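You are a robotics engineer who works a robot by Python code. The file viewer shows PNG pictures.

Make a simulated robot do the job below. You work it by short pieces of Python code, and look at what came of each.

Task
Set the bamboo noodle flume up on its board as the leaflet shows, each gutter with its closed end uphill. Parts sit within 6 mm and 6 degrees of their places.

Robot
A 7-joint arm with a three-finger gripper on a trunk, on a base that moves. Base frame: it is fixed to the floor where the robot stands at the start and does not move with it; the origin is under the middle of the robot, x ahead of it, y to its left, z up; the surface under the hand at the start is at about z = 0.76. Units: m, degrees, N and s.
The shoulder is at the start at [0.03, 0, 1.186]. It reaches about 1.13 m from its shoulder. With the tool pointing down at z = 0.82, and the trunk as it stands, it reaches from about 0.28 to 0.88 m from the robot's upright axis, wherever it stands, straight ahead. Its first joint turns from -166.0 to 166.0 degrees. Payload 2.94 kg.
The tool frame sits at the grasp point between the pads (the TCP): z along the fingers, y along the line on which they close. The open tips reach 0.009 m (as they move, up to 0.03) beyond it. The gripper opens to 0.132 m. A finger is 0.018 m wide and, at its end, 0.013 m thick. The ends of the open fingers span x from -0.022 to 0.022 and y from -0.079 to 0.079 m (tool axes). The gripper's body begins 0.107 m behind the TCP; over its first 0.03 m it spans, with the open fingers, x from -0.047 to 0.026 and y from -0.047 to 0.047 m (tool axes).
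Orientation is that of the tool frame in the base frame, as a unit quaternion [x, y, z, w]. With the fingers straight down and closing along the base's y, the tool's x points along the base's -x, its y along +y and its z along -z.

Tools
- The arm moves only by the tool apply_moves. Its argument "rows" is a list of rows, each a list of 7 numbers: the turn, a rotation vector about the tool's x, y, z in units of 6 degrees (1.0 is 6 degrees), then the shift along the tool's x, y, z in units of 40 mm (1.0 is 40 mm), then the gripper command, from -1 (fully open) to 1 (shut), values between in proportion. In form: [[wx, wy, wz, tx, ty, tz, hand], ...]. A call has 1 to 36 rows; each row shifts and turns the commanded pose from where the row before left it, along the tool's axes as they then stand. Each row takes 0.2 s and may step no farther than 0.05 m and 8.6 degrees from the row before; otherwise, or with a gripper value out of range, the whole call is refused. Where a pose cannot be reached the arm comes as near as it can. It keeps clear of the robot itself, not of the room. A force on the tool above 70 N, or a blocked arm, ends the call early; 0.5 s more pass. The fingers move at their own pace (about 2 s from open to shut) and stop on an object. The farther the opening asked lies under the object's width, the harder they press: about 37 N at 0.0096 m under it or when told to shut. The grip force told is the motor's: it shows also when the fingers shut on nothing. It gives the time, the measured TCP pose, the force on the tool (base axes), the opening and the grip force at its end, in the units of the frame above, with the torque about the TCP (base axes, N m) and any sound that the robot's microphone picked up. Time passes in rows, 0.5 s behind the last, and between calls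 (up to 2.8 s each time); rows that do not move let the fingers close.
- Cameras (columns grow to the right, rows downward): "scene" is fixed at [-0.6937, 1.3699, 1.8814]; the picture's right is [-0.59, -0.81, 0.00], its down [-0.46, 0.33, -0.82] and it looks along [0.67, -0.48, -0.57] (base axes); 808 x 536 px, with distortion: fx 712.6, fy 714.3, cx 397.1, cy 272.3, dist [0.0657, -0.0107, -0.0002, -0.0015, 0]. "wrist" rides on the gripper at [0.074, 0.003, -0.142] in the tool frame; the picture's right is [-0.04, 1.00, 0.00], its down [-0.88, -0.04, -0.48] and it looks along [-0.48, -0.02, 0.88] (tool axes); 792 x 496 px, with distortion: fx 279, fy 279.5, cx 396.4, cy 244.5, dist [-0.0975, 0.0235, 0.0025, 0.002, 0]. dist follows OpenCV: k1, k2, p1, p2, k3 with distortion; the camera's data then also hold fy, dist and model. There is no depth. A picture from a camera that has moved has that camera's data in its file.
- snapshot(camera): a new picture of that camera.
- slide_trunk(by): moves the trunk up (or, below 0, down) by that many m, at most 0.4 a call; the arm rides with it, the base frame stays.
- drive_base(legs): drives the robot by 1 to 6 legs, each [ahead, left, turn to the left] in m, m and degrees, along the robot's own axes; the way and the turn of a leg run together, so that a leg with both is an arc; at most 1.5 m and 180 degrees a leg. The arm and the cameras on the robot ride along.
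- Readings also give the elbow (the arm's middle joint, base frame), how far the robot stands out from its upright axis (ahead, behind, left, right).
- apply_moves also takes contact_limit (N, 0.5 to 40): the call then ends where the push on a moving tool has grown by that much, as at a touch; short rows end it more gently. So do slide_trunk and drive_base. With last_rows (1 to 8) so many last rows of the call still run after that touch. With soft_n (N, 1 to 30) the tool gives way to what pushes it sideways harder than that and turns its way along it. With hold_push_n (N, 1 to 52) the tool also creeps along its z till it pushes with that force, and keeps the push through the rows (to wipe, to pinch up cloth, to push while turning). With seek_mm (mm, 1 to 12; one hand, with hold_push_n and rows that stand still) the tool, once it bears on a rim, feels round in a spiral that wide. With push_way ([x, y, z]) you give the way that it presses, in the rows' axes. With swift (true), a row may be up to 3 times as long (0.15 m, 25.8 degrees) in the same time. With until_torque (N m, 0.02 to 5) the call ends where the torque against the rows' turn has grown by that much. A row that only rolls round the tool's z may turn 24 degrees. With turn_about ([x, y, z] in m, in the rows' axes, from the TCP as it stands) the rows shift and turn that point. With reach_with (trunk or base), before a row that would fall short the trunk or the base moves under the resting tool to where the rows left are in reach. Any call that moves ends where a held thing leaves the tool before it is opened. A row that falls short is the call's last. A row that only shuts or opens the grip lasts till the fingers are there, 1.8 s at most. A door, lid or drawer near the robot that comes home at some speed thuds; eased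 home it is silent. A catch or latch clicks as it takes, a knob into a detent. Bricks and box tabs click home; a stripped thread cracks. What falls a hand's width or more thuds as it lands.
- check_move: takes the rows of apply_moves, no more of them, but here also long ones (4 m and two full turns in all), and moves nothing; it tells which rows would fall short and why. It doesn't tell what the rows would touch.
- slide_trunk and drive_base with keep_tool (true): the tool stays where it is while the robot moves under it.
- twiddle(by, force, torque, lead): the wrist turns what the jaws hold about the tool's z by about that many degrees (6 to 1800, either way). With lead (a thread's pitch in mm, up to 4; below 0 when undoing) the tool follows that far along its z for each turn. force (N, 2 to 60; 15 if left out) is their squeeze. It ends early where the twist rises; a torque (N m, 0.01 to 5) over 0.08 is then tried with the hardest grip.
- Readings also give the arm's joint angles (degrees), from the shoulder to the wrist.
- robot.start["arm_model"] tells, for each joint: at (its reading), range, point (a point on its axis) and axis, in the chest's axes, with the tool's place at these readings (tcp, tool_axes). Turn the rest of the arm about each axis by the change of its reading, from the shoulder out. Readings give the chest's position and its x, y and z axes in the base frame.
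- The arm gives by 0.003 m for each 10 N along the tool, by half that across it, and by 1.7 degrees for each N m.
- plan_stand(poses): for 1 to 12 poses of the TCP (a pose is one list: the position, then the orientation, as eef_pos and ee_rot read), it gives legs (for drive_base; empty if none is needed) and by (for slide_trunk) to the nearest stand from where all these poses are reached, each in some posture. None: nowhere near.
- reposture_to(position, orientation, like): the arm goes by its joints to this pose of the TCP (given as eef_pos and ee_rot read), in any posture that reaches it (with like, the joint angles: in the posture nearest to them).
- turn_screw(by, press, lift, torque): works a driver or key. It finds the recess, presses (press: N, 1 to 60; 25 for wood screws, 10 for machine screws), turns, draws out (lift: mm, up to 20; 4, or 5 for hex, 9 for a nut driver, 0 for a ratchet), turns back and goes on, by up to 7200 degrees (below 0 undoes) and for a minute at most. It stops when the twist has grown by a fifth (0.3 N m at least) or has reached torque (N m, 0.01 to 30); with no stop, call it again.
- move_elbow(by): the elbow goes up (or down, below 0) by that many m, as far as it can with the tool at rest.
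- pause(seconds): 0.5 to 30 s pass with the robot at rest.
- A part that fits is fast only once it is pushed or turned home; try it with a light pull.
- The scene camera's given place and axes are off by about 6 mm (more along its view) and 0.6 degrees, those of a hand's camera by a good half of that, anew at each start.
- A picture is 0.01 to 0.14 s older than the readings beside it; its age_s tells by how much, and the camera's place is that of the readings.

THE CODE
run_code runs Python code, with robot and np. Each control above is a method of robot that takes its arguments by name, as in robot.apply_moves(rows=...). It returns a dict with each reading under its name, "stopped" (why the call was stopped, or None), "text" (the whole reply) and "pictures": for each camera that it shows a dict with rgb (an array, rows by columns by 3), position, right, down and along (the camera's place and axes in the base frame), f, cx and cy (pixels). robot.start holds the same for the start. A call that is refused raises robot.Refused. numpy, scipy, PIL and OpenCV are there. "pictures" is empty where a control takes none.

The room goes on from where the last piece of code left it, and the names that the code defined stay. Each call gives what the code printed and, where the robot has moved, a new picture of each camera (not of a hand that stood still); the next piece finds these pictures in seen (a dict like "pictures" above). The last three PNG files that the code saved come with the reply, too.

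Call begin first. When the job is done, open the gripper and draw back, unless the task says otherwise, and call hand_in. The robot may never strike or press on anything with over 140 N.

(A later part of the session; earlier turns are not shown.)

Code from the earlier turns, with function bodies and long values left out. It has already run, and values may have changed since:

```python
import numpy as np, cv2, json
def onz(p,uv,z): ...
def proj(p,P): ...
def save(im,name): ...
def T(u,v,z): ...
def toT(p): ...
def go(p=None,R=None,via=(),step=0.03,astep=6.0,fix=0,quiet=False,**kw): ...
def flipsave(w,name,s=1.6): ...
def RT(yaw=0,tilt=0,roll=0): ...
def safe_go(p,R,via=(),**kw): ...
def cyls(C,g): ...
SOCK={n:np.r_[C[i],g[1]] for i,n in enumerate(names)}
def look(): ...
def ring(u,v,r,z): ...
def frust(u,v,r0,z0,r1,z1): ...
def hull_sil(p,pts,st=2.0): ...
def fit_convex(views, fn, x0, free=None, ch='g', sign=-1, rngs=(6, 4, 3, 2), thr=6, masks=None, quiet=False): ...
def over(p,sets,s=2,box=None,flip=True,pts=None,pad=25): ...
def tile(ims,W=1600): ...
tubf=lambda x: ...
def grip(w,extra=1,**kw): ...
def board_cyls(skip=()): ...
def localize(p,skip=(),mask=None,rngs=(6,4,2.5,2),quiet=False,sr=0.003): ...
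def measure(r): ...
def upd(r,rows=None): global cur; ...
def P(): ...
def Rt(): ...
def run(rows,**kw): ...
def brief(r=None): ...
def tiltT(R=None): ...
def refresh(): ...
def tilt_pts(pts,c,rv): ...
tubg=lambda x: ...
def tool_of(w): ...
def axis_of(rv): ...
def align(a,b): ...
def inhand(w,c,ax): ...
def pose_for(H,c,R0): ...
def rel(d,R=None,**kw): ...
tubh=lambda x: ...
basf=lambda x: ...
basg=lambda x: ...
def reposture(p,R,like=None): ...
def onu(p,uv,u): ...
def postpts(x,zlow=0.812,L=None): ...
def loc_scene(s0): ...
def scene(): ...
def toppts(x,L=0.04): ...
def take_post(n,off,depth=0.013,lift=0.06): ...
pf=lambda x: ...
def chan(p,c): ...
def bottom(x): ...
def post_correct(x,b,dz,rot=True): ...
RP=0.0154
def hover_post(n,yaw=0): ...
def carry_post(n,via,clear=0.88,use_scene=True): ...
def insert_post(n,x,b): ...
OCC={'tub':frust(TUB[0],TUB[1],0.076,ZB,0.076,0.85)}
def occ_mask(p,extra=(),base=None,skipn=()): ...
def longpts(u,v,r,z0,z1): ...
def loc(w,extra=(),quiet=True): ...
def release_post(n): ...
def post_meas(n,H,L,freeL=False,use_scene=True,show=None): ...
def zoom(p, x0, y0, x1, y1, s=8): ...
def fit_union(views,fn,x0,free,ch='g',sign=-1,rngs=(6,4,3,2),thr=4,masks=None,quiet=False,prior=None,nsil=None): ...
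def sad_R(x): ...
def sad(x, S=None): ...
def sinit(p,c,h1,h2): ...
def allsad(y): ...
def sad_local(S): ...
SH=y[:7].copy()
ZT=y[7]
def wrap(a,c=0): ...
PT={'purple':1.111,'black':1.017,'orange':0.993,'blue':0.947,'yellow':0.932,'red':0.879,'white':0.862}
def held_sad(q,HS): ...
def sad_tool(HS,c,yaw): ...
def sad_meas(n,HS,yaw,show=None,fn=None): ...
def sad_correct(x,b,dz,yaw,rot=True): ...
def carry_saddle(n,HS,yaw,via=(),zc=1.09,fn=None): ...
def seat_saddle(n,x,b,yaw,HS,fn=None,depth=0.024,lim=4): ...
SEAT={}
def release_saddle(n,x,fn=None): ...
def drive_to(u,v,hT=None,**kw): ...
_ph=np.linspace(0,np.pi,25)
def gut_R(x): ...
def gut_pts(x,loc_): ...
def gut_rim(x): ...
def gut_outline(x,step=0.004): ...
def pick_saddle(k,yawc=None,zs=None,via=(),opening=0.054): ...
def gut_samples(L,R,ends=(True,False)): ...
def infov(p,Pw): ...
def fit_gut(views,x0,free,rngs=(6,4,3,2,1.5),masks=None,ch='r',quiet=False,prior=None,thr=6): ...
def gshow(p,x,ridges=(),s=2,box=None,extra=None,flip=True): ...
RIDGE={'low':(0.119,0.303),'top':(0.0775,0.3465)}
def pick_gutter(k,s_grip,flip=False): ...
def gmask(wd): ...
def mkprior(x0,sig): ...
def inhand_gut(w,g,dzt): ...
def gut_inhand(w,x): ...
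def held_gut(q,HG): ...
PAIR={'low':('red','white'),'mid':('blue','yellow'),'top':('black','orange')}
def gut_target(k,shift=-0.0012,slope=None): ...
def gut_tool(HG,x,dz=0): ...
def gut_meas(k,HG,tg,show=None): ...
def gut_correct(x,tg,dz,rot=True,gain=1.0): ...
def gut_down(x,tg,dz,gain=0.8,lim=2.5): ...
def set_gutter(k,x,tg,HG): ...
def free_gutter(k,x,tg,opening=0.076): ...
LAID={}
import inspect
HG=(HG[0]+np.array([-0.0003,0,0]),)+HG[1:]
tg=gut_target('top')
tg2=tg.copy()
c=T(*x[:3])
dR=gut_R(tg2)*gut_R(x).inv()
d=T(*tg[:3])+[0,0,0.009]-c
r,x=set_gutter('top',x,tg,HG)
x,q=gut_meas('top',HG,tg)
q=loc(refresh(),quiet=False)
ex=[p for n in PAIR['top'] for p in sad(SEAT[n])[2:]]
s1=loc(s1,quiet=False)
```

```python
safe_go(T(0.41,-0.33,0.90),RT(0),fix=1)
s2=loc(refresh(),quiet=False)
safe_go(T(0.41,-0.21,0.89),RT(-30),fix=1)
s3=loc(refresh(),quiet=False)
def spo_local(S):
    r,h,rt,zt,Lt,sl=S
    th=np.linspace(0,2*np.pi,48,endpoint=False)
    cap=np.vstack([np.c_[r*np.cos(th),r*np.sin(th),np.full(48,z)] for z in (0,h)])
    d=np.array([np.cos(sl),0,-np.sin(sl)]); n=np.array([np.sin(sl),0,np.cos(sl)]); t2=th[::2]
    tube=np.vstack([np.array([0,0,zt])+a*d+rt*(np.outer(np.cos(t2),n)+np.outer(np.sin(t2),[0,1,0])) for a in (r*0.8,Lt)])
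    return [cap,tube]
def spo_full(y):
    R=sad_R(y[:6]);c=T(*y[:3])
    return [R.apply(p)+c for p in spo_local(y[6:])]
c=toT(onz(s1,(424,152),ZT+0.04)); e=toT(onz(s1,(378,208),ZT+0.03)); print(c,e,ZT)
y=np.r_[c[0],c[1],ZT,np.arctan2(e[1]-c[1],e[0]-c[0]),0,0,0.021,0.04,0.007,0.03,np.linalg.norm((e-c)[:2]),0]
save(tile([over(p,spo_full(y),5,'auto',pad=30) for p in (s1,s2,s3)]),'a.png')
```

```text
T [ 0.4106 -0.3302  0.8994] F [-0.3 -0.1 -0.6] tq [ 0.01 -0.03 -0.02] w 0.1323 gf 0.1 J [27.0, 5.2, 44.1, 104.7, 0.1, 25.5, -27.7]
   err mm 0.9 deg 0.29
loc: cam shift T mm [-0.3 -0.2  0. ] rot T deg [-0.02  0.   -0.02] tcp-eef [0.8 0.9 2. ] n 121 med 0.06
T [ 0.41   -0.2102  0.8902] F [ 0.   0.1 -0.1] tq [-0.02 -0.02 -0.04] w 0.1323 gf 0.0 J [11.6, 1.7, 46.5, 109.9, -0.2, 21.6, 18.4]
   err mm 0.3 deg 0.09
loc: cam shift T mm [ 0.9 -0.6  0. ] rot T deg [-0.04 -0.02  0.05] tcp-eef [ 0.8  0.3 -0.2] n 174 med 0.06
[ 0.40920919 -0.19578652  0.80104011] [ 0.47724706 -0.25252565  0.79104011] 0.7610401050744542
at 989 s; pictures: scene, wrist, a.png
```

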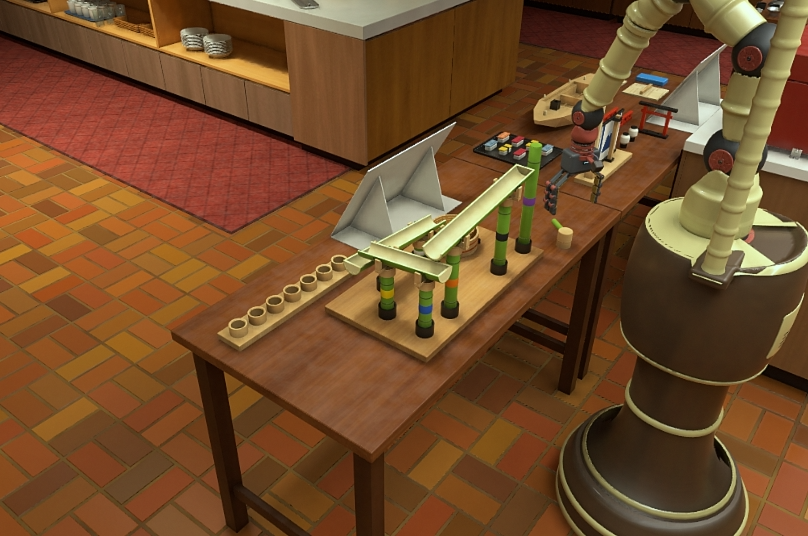

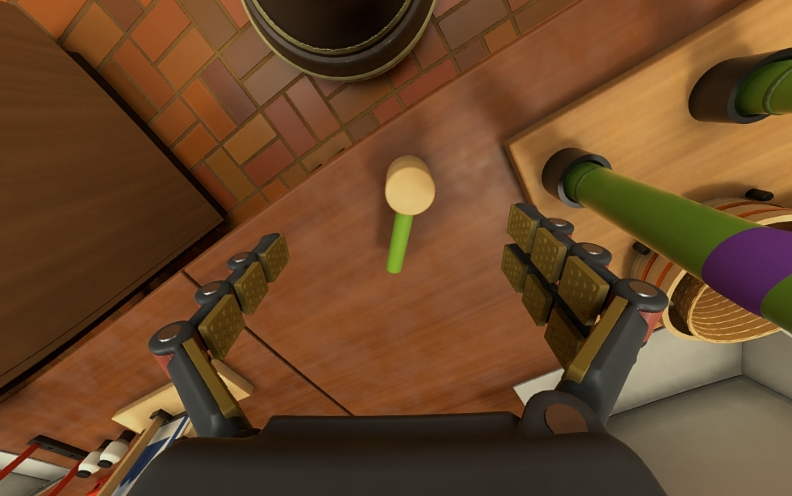

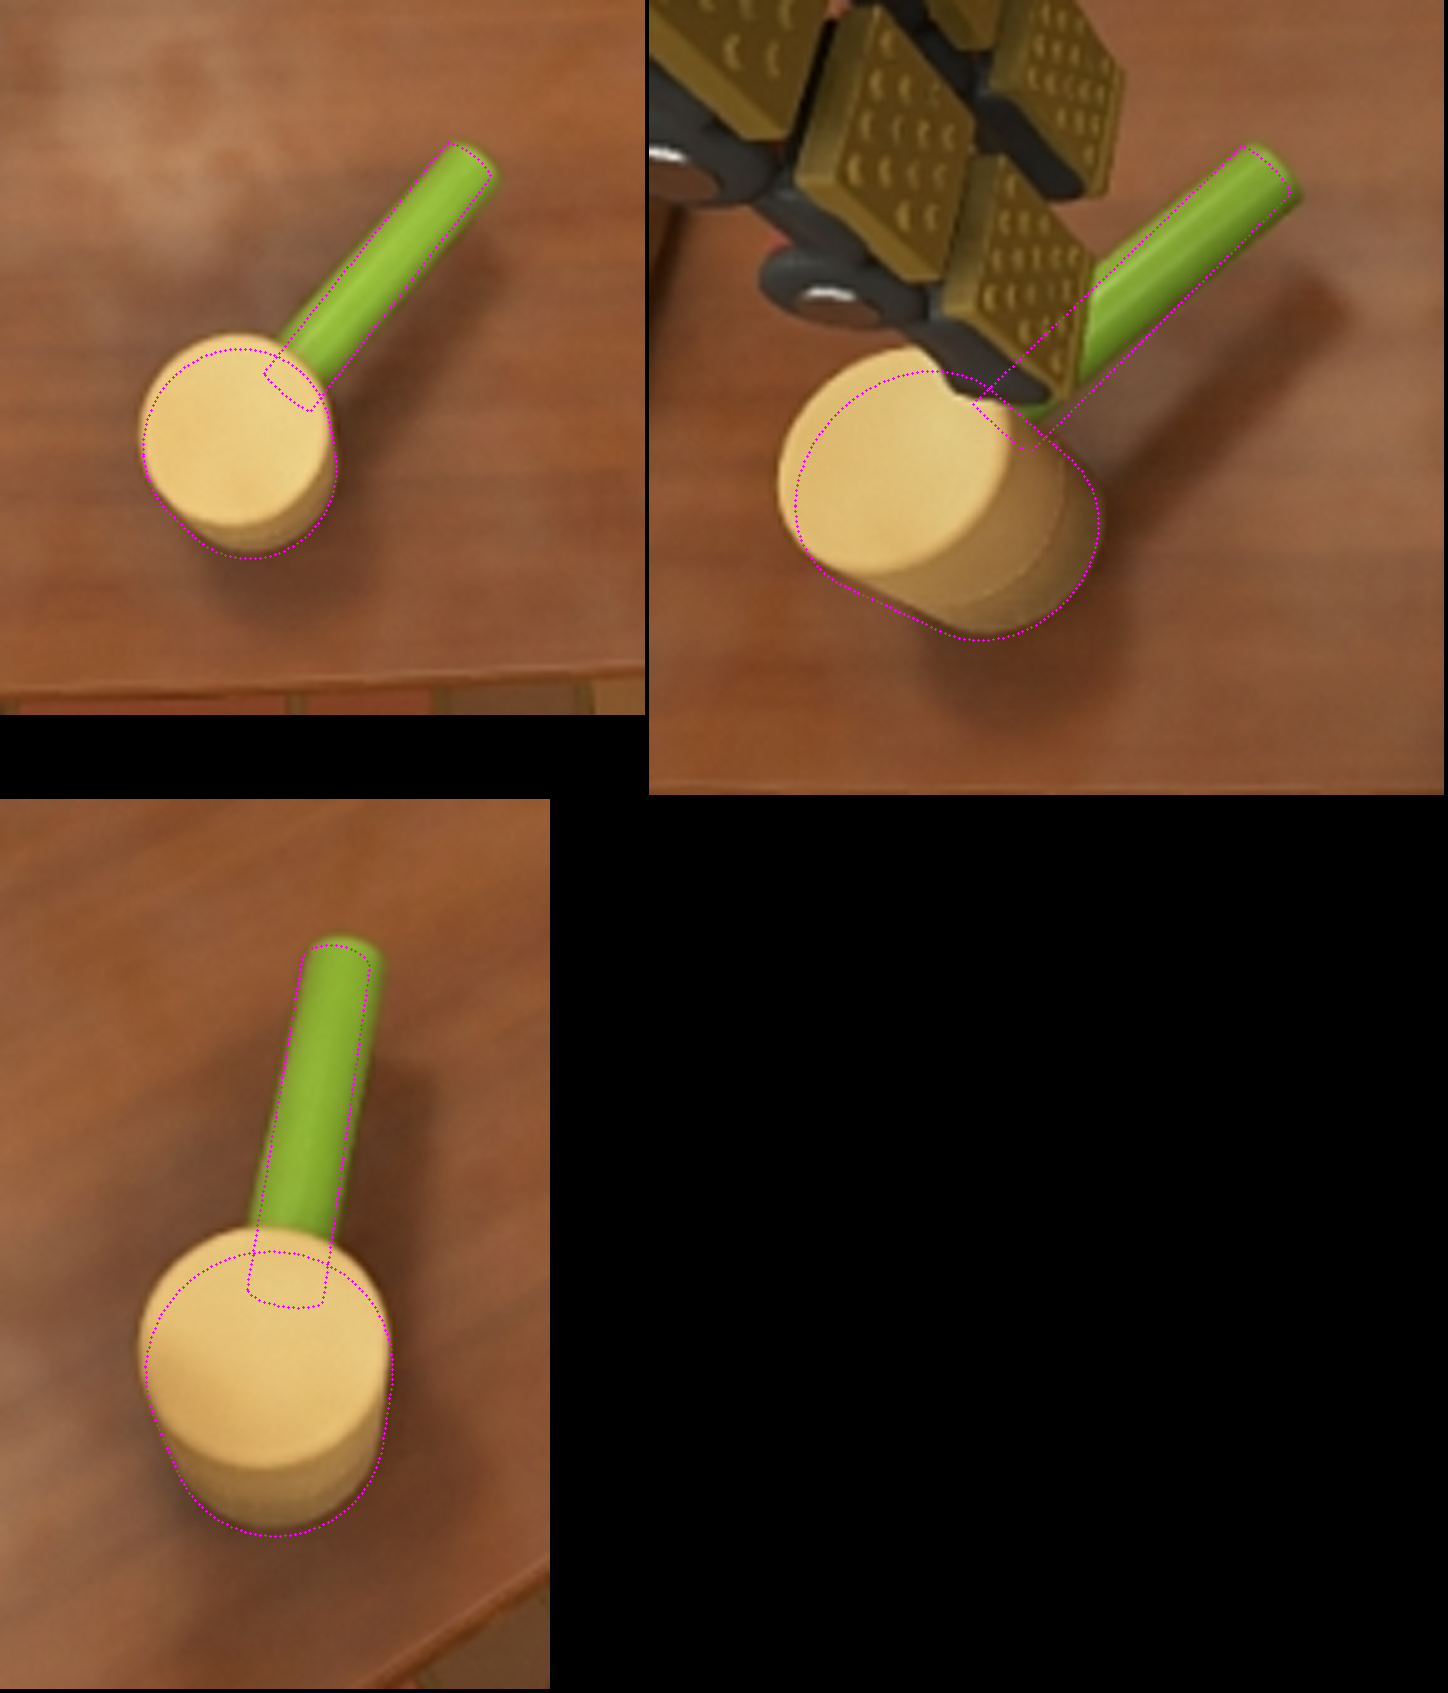

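```python
y[7]=0.048; y[8]=0.008; y[9]=0.038; y[11]=0.1
y=fit_union([s1,s2,s3],spo_full,y,[0,1,3,6,7,8,9,10,11],rngs=(5,4,3,2,1.5),thr=3)
print(np.degrees(y[3]),np.degrees(y[11]))
save(tile([over(p,spo_full(y),5,'auto',pad=15) for p in (s1,s2,s3)]),'a.png')
print(SH if 'SH' in globals() else None)
```

```text
[ 0.4108 -0.1962  0.761  -0.7256  0.      0.      0.0208  0.0479  0.0074
  0.0381  0.0871  0.0595] n 494 med px 0.16
-41.5754548711259 3.4116150622938886
[0.0208734  0.02145983 0.03798309 0.00689245 0.006      0.02933449
 0.05620089]
at 989 s; pictures: a.png
```

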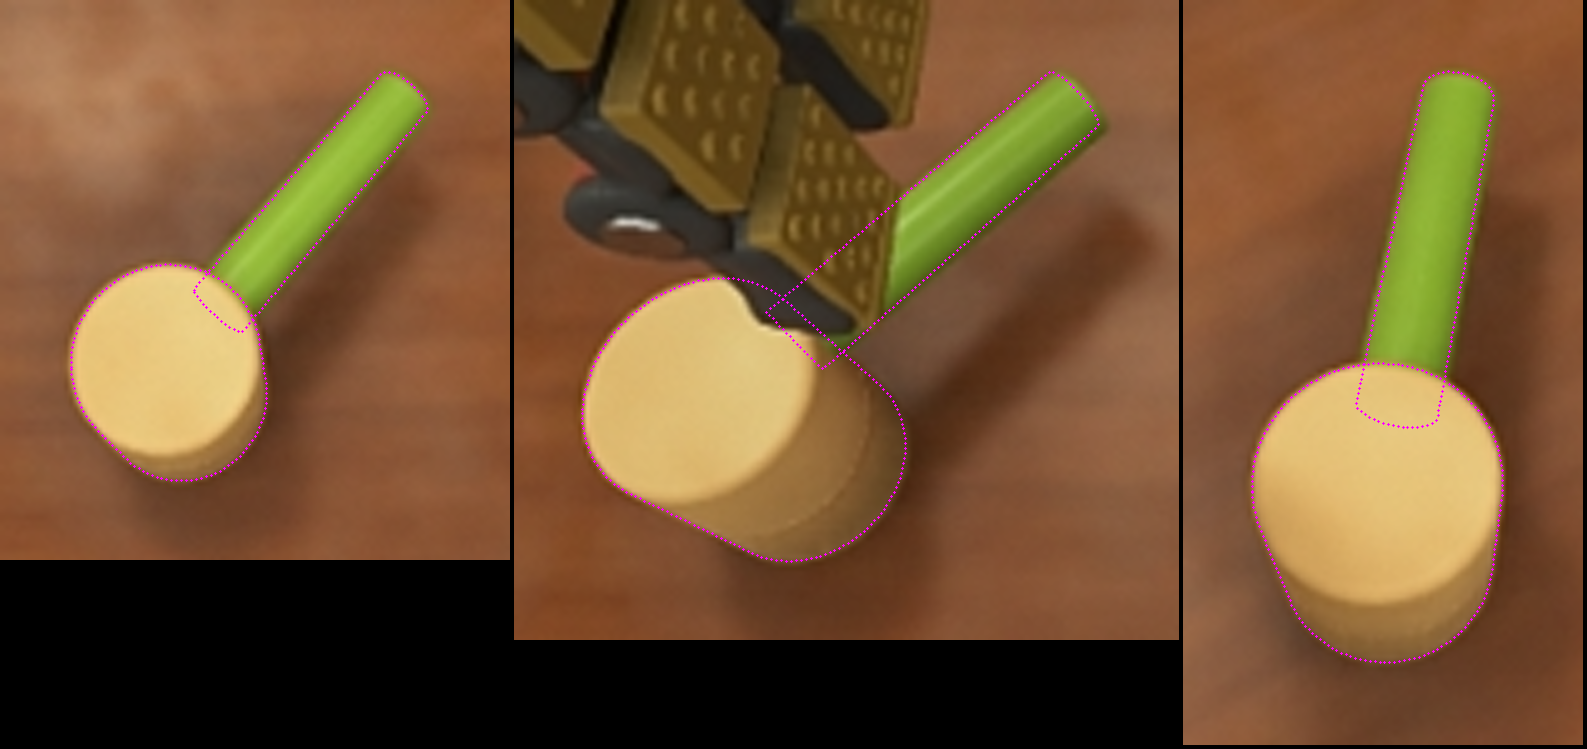

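```python
SP=y[6:].copy()
def spo(x): return spo_full(np.r_[x[:6],SP])
x=y[:6].copy(); yaw=np.degrees(x[3])
grip(0.06,2)
safe_go(T(x[0],x[1],ZT+0.115),RT(yaw),quiet=True,fix=1)
w=refresh()
mk=np.zeros((496,792),np.uint8); mk[:,:356]=1; mk[:,434:]=1
x=fit_union([w],spo,x,[0,1,3],rngs=(6,4,3,2),masks=[mk])
tp,tR=tool_of(w); off=T(x[0],x[1],0)-tp; off[2]=0; dy=np.degrees(x[3])-yaw
print('offset',np.round(toT(off)*1000,1),'dyaw %.1f'%dy)
assert np.linalg.norm(off)<0.007 and abs(dy)<6 and fit_union.n>60 and fit_union.med<0.5
yaw+=dy
go(P()+off+[0,0,-0.02],RT(yaw),step=0.01,quiet=True)
r=go(np.r_[P()[:2],ZT+0.041],RT(yaw),step=0.005,contact_limit=2.5,quiet=True); assert not r['stopped']
grip(0.034,3); brief()
w0=refresh(); dz=ZT-P()[2]
r=rel([0,0,0.02],step=0.005,quiet=True)
w=refresh(); tp,tR=tool_of(w); t=toT(tp)
mk=np.zeros((496,792),np.uint8); mk[188:,:366]=1; mk[188:,428:]=1
x=fit_union([w],spo,[t[0],t[1],t[2]+dz,np.radians(yaw),0,0],[0,1,3],rngs=(4,3,2,1.5),masks=[mk])
x6=fit_union([w],spo,x,[0,1,2,3,4,5],rngs=(2,1.5),masks=[mk])
HS=(tR.inv().apply(T(*x[:3])-tp),tR.inv()*sad_R(x))
print('inhand mm',np.round(HS[0]*1000,1),np.degrees(x[3]),np.degrees(x6[3:]))
save(over(w,spo(x),6,'auto'),'a.png')
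```

```text
[ 0.4096 -0.1954  0.761  -0.7347  0.      0.    ] n 199 med px 0.14
offset [ 0.1 -0.3  0. ] dyaw -0.5
T [ 0.4099 -0.1964  0.8019] F [ 0.3 -0.7  0. ] tq [ 0.01 -0.01  0.  ] w 0.0412 gf 21.6 J [9.8, 11.5, 52.1, 104.1, 0.5, 12.2, 31.7]
[ 0.4105 -0.196   0.7813 -0.717   0.      0.    ] n 171 med px 0.27
[ 0.4111 -0.1957  0.7807 -0.7195  0.0152 -0.0055] n 174 med px 0.09
inhand mm [ 0.5 -0.3 41.1] -41.0803660622333 [-41.22464482   0.87237124  -0.31473477]
at 999 s; pictures: scene, wrist, a.png
```

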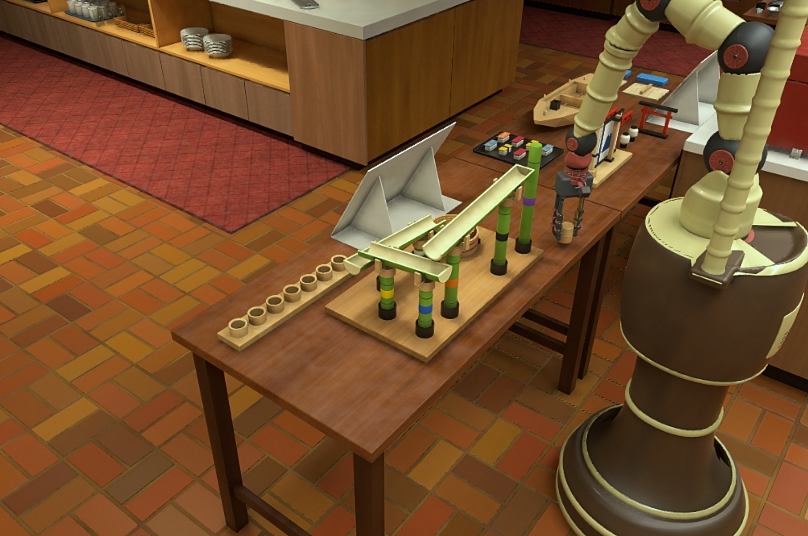

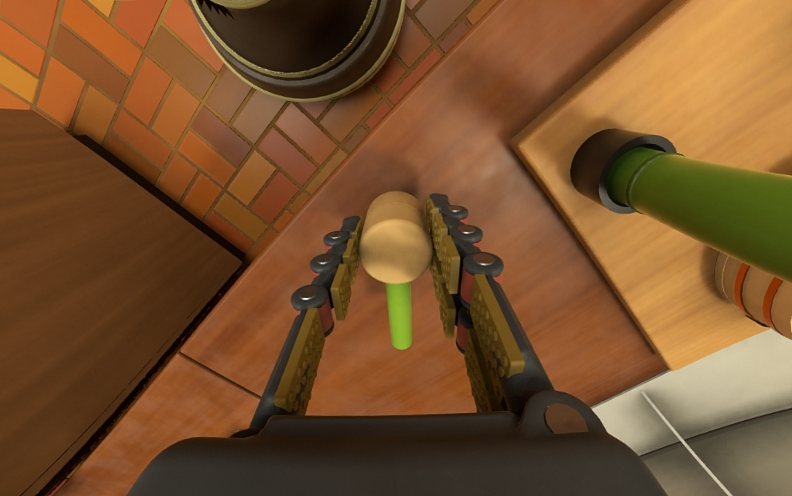

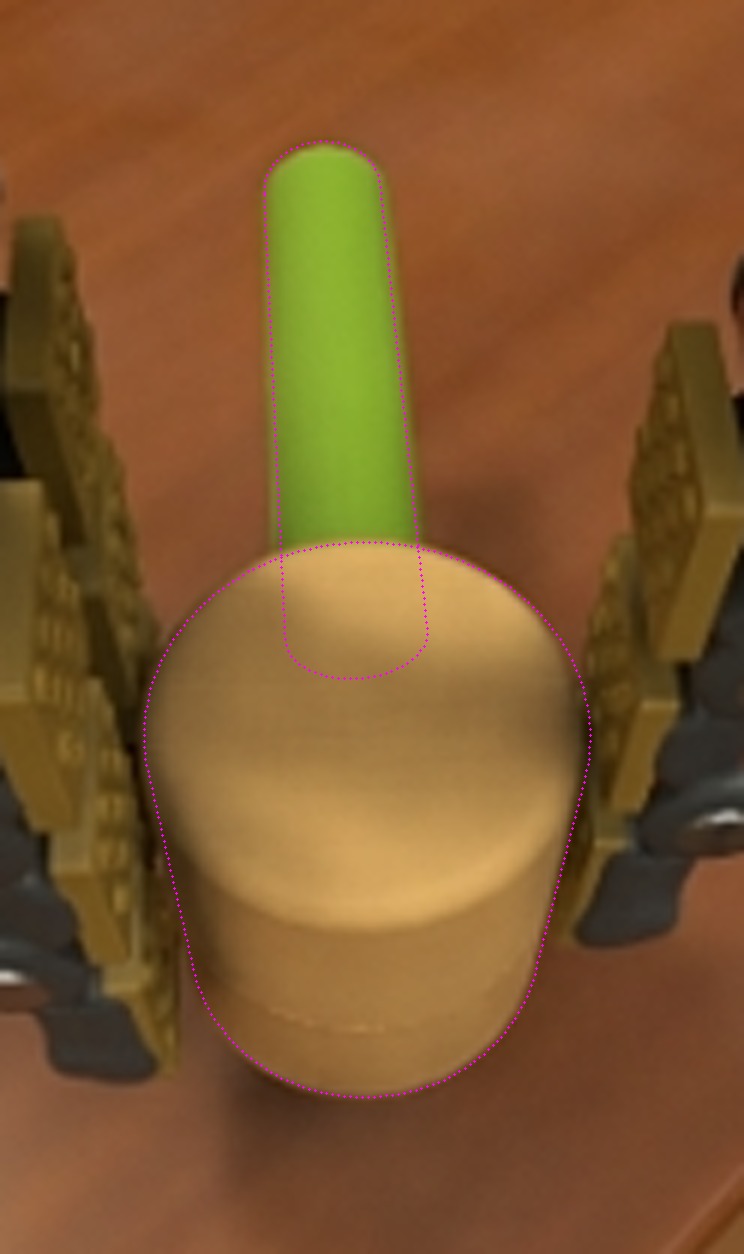

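```python
xm=(x+x6)/2; HS=(tR.inv().apply(T(*xm[:3])-tp),tR.inv()*sad_R(xm)); print(np.round(HS[0]*1000,1))
safe_go(np.r_[P()[:2],1.22],Rt(),step=0.025,quiet=True)
safe_go(np.r_[P()[:2],1.22],RT(90),quiet=True)
x,b=carry_saddle('purple',HS,90,zc=1.22,fn=spo); brief()
```

```text
[ 0.3  0.1 41.4]
no board edges
cap-socket mm [-1.1 -0.6 15.1] yaw err -0.16 tilt [-0.1  -0.17] post seen-socket [ 0.7 -3.5]
no board edges
cap-socket mm [-0.8  0.8  8.7] yaw err -0.25 tilt [-0.23 -0.09] post seen-socket [-1.3 -3. ]
no board edges
cap-socket mm [ 0.1 -0.4  4.1] yaw err -0.15 tilt [-0.18 -0.19] post seen-socket [-0.4 -2.6]
T [ 0.4777 -0.0684  1.1576] F [0.3 0.6 0.2] tq [ 0.01 -0.01  0.04] w 0.0412 gf 21.8 J [-7.6, -7.5, 25.8, 103.1, 0.0, 57.9, -81.4]
at 1013 s; pictures: scene, wrist, c.png
```

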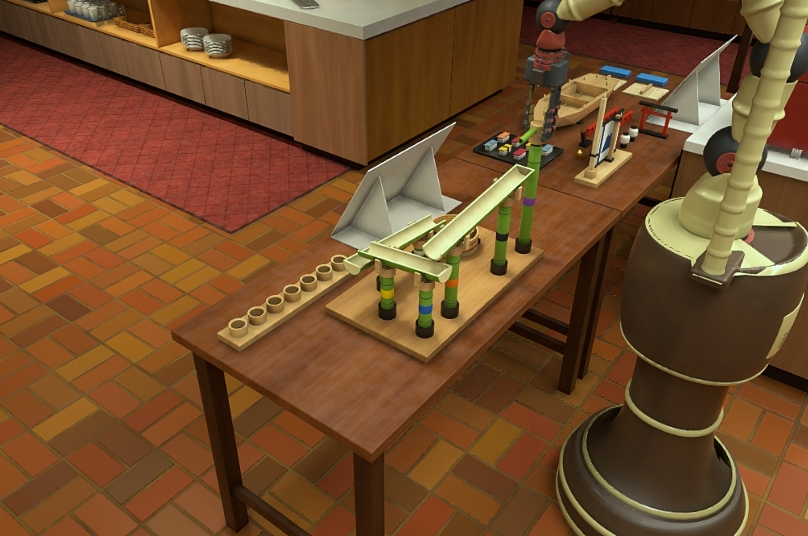

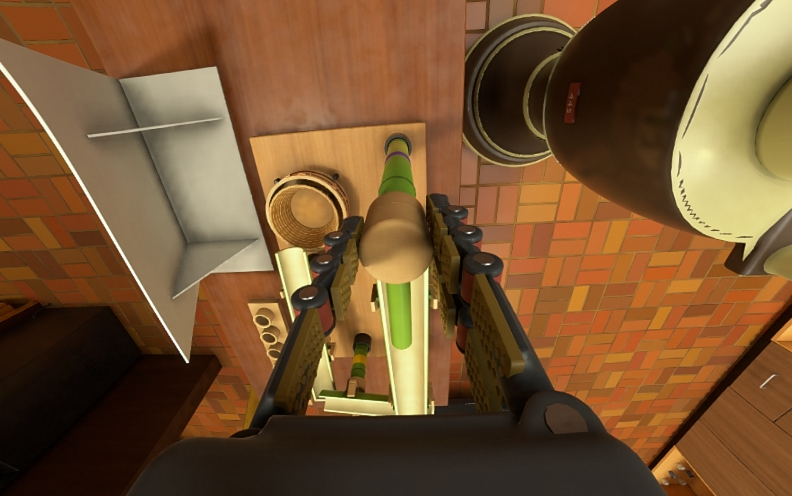

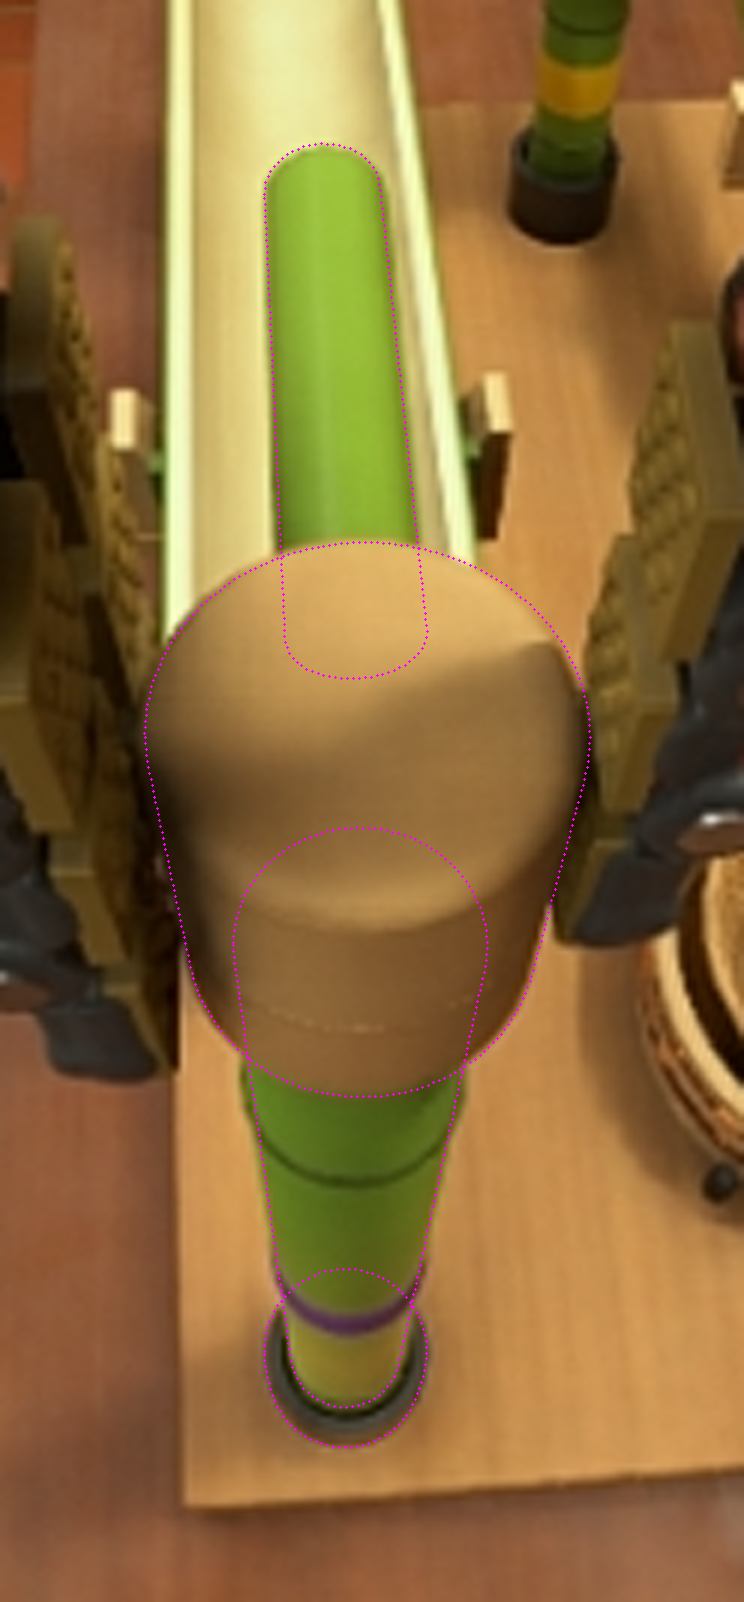

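```python
s=scene(); c=toT(SOCK['purple'])
uv=proj(s,np.array([T(c[0],c[1],1.11)]))[0]; bx=[int(uv[0]-30),int(uv[1]-35),int(uv[0]+30),int(uv[1]+45)]
im1=over(s,[],12,bx,flip=False)
im2=over(s,spo(x)+[postpts(np.r_[c[:2],PT['purple'],0,0,RP],zlow=0.814)],12,bx,flip=False)
save(np.hstack([im1,im2]),'a.png')
```

```text
at 1013 s; pictures: a.png
```

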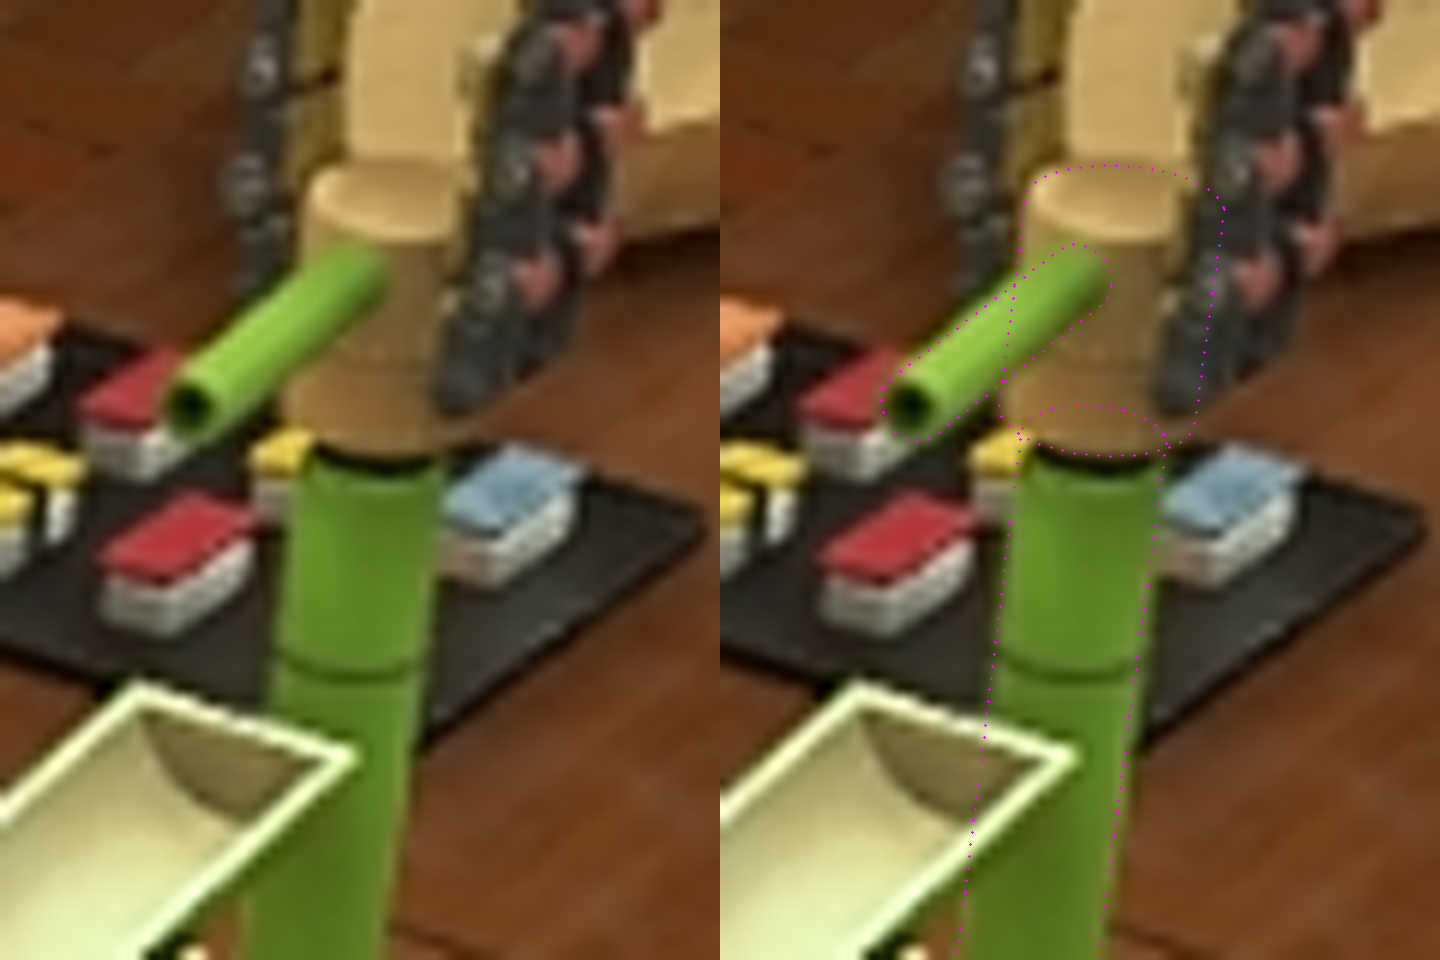

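```python
go(P()+T(-0.0002,-0.0002,0),Rt(),step=0.002,quiet=True)
r,x2,b2=seat_saddle('purple',x,b*np.array([0,0,1]),90,HS,fn=spo,depth=0.025,lim=3)
```

```text
T [ 0.4778 -0.0687  1.1283] F [-0.2  1.   0.4] tq [-0.01  0.03  0.02] w 0.0412 gf 21.9 J [-7.6, -6.5, 27.6, 104.0, 0.0, 54.2, -81.4]
   err mm 0.4 deg 0.02
went down mm 29.3; cap over top 25.2
no board edges
cap-socket mm [  1.7  -0.4 -24. ] yaw err -0.16 tilt [-0.16 -0.18] post seen-socket [ 0.7 -2.7]
at 1018 s; pictures: scene, wrist, c.png
```

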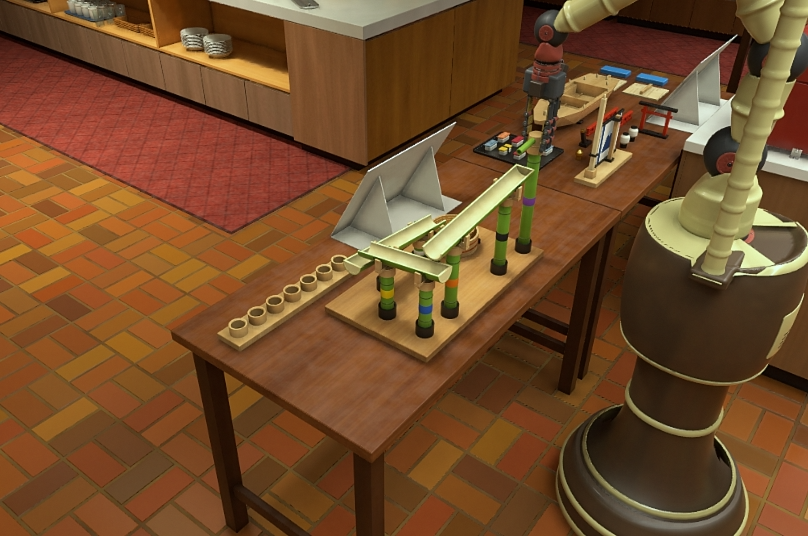

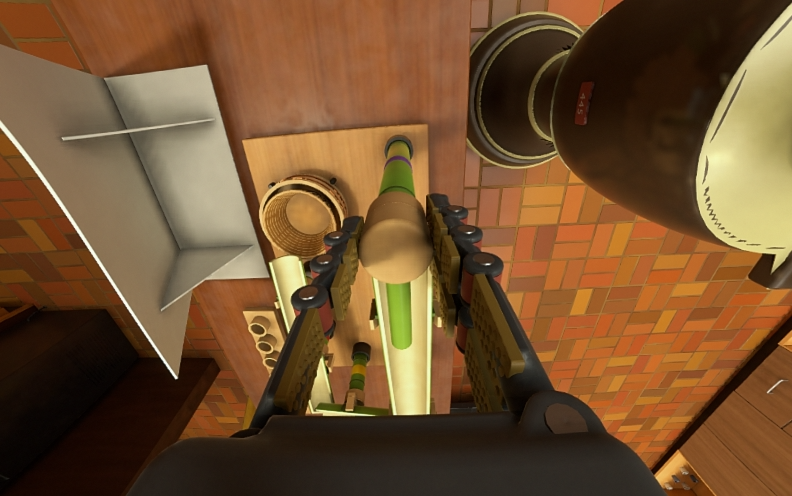

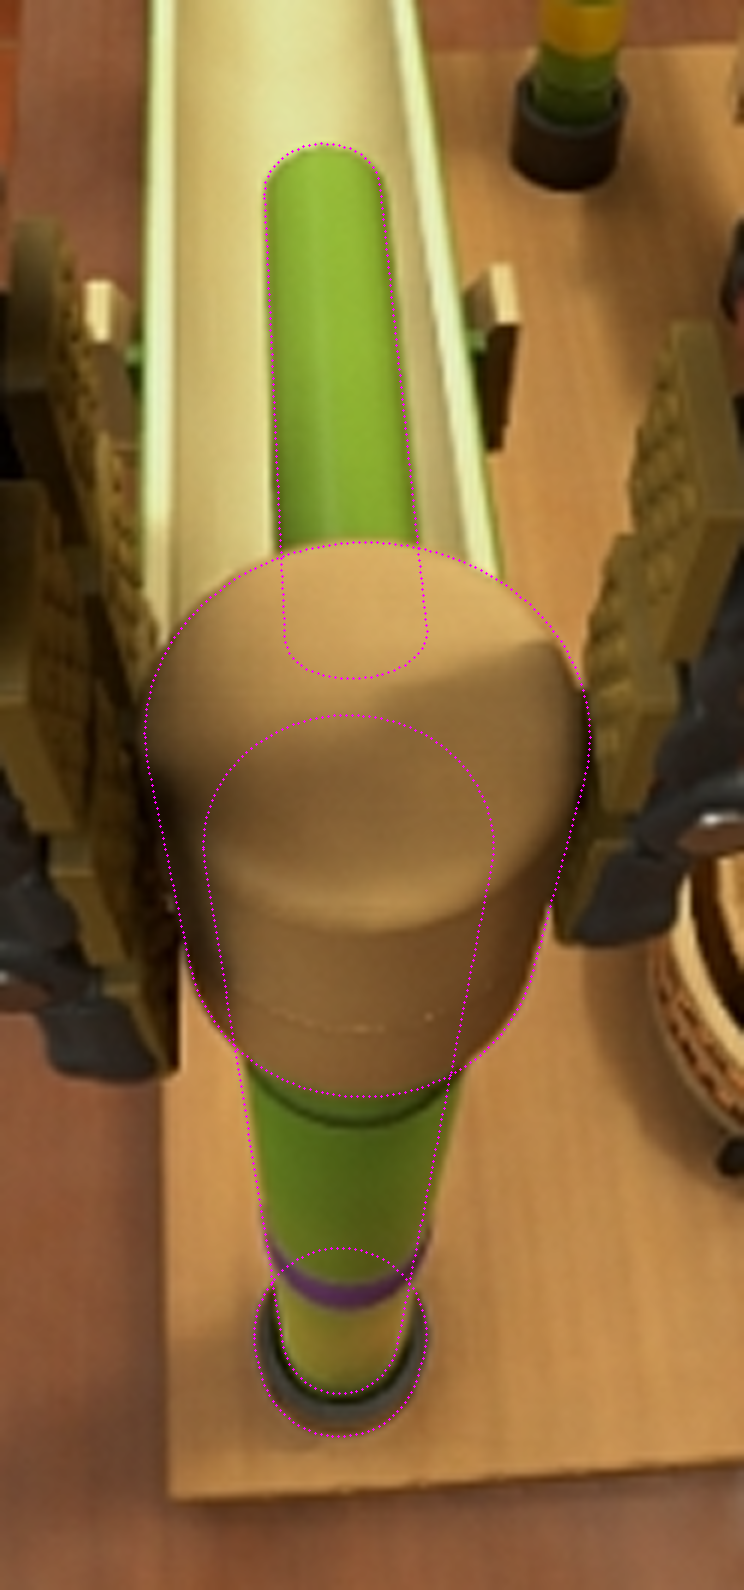

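```python
z0=P()[2]
r=rel([0,0,-0.008],step=0.0008,contact_limit=3); print((z0-P()[2])*1000)
x2,b2=sad_meas('purple',HS,90,fn=spo)
r=robot.pause(seconds=0.6); upd(r); brief()
```

```text
STOPPED stopped in row 4: the force on the tool changed by as much as was asked; the commanded pose now lies on the row's line, as far along as the tool got
T [ 0.4775 -0.0692  1.1287] F [-1.  -0.4  0.1] tq [-0.02 -0.01  0.02] w 0.0412 gf 22.2 J [-7.5, -6.4, 27.6, 103.9, 0.0, 54.2, -81.5]
   err mm 8.4 deg 0.03
-0.3536927555760627
no board edges
cap-socket mm [  2.6  -0.6 -24.7] yaw err -0.17 tilt [-0.21 -0.14] post seen-socket [ 1. -3.]
T [ 0.4775 -0.0692  1.1288] F [-0.   0.2  0.2] tq [ 0.01 -0.01 -0.02] w 0.0412 gf 22.5 J [-7.5, -6.4, 27.6, 103.9, 0.0, 54.2, -81.5]
at 1019 s; pictures: scene, wrist
```

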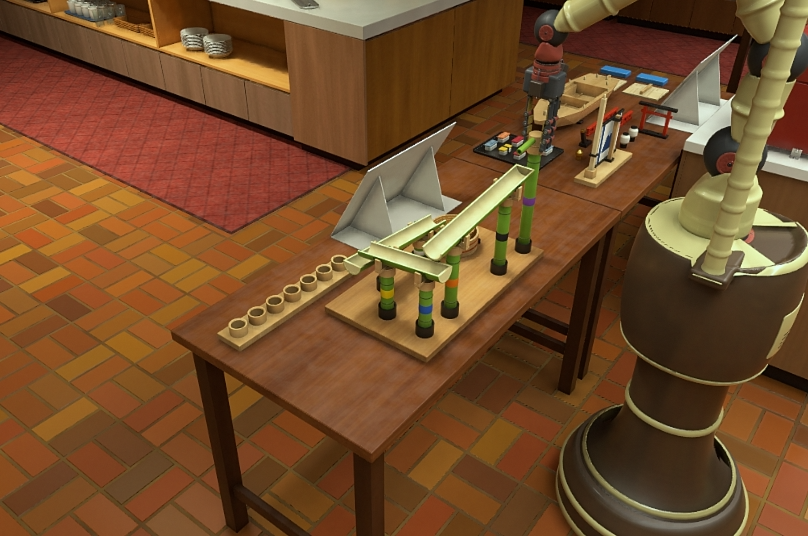

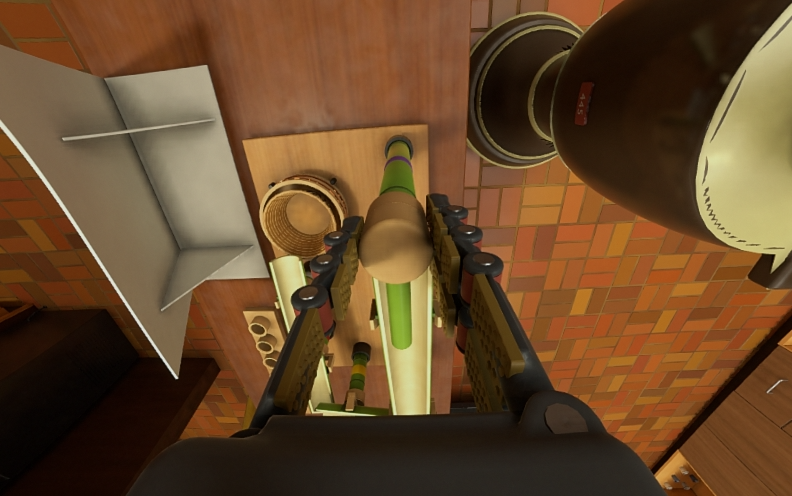

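```python
rel([0,0,-0.001],step=0.0005); r=robot.pause(seconds=0.6); upd(r); brief()
x2,b2=sad_meas('purple',HS,90,fn=spo)
grip(0.062,2)
rel([0,0,0.02],step=0.005,quiet=True)
rel([0,0,0.055],step=0.012,quiet=True)
q=refresh()
mk=np.zeros((496,792),np.uint8); mk[188:,:352]=1; mk[188:,440:]=1
xs=fit_union([q],spo,x2,[0,1,3],ch='g',sign=0,rngs=(3,2,1.5),masks=[mk],thr=3)
print('off socket',np.round((xs[:2]-toT(SOCK['purple'])[:2])*1000,1),'yaw',np.degrees(xs[3]))
SEAT['purple']=xs; OCC['spurple']=np.vstack(spo(xs))
save(over(q,spo(xs),6,'auto'),'a.png')
```

```text
T [ 0.4773 -0.0692  1.1281] F [-0.4 -1.   4.3] tq [0.   0.05 0.02] w 0.0412 gf 21.9 J [-7.5, -6.5, 27.6, 104.0, 0.0, 54.1, -81.5]
   err mm 0.4 deg 0.00
T [ 0.4771 -0.0693  1.1284] F [ 0.3 -0.4  3.5] tq [-0.    0.05 -0.04] w 0.0412 gf 22.3 J [-7.5, -6.4, 27.6, 103.9, 0.0, 54.2, -81.5]
no board edges
cap-socket mm [  2.1  -0.7 -25.1] yaw err -0.16 tilt [-0.22 -0.12] post seen-socket [ 0.8 -3. ]
[ 0.4785 -0.0684  1.0859  1.5554 -0.0038 -0.0021] n 197 med px 0.36
off socket [ 0.7 -0.2] yaw 89.11581804849853
at 1025 s; pictures: scene, wrist, a.png
```

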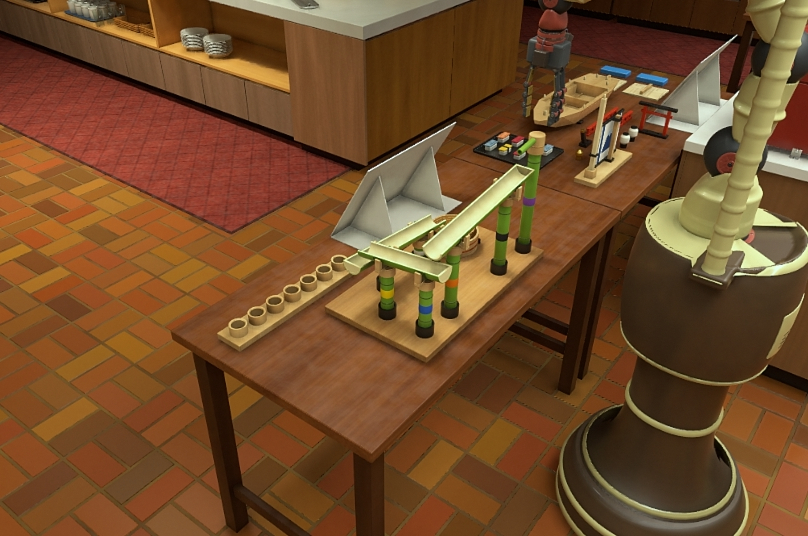

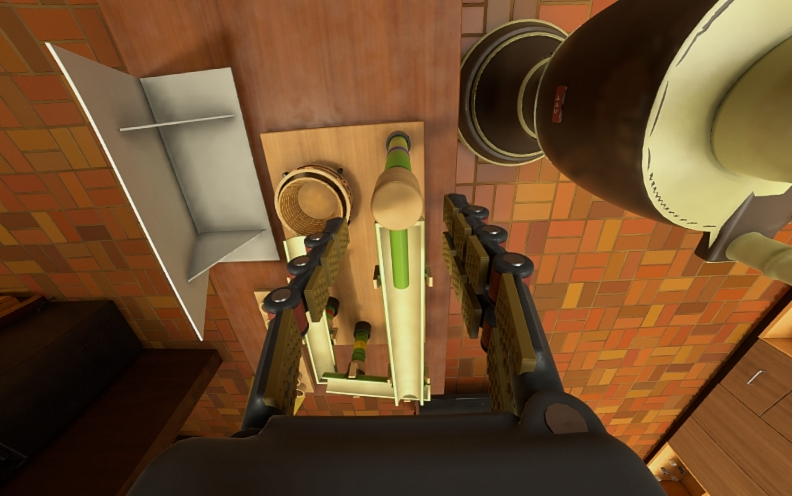

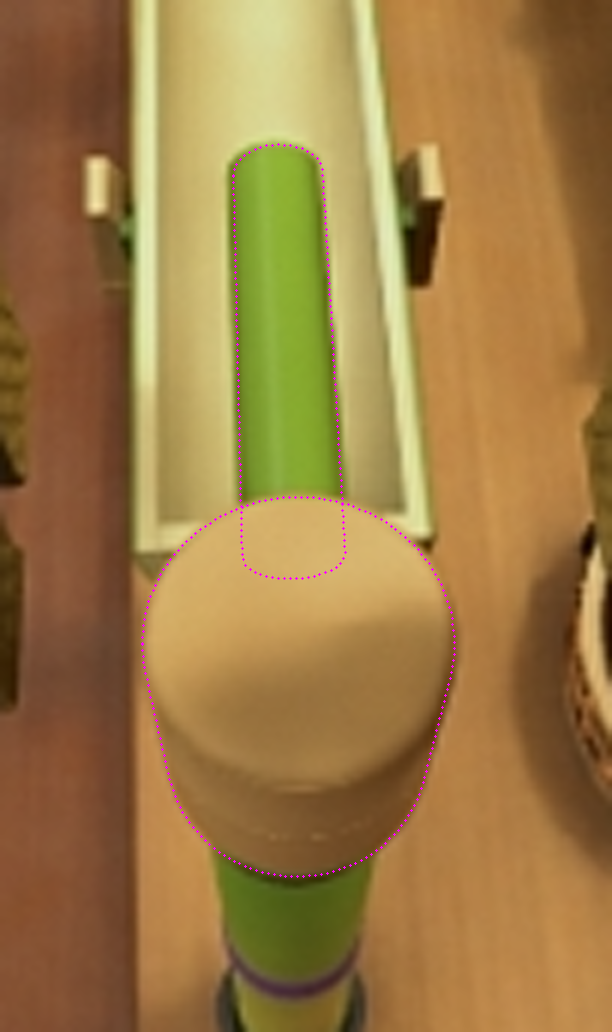

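```python
safe_go(np.r_[P()[:2],1.26],Rt(),quiet=True)
safe_go(T(0.46,-0.12,1.27),RT(0),quiet=True)
grip(0.132,2)
drive_to(0.02,0.18,0)
FV=[]
for p,R in [(T(0.42,0.02,1.24),RT(0)),(T(0.42,0.20,1.20),RT(0)),(T(0.45,0.38,1.16),RT(0)),(T(0.62,0.38,1.14),RT(0)),(T(0.66,0.20,1.16),RT(0)),(T(0.64,0.06,1.20),RT(0))]:
    safe_go(p,R,quiet=True); FV.append(loc(refresh(),quiet=False))
save(np.vstack([np.hstack([f['rgb'][::-1,::-1] for f in FV[i:i+2]]) for i in (0,2,4)]),'a.png')
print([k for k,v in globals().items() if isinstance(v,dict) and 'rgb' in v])
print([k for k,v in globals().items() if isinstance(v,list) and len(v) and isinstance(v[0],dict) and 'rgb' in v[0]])
import os; print(sorted(os.listdir('.')))
```

```text
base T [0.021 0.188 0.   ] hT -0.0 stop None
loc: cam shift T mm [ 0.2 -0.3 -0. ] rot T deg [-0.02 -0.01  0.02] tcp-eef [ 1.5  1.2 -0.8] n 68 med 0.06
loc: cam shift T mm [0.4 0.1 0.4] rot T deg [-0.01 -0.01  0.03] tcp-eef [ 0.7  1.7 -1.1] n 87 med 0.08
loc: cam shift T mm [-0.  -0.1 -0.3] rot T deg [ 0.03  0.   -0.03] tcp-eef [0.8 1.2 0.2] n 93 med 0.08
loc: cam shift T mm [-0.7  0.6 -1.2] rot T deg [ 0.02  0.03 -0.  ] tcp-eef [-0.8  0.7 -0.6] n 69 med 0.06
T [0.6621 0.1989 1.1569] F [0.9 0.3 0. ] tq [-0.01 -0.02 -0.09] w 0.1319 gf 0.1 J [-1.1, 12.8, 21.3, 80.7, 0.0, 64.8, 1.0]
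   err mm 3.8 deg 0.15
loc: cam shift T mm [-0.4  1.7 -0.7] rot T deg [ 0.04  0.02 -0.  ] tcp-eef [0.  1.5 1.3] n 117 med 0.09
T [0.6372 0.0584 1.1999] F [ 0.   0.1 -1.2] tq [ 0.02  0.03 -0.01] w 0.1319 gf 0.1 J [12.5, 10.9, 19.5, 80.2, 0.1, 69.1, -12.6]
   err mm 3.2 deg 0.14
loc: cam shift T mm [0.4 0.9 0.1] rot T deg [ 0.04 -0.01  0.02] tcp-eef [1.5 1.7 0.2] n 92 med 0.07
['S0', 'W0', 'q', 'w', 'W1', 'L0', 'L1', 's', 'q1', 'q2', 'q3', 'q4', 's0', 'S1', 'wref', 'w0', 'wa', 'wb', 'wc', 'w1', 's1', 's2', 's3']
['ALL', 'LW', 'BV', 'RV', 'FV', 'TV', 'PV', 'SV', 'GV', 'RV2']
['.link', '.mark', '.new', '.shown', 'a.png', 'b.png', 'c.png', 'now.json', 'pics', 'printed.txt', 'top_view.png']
at 1046 s; pictures: scene, wrist, a.png
```

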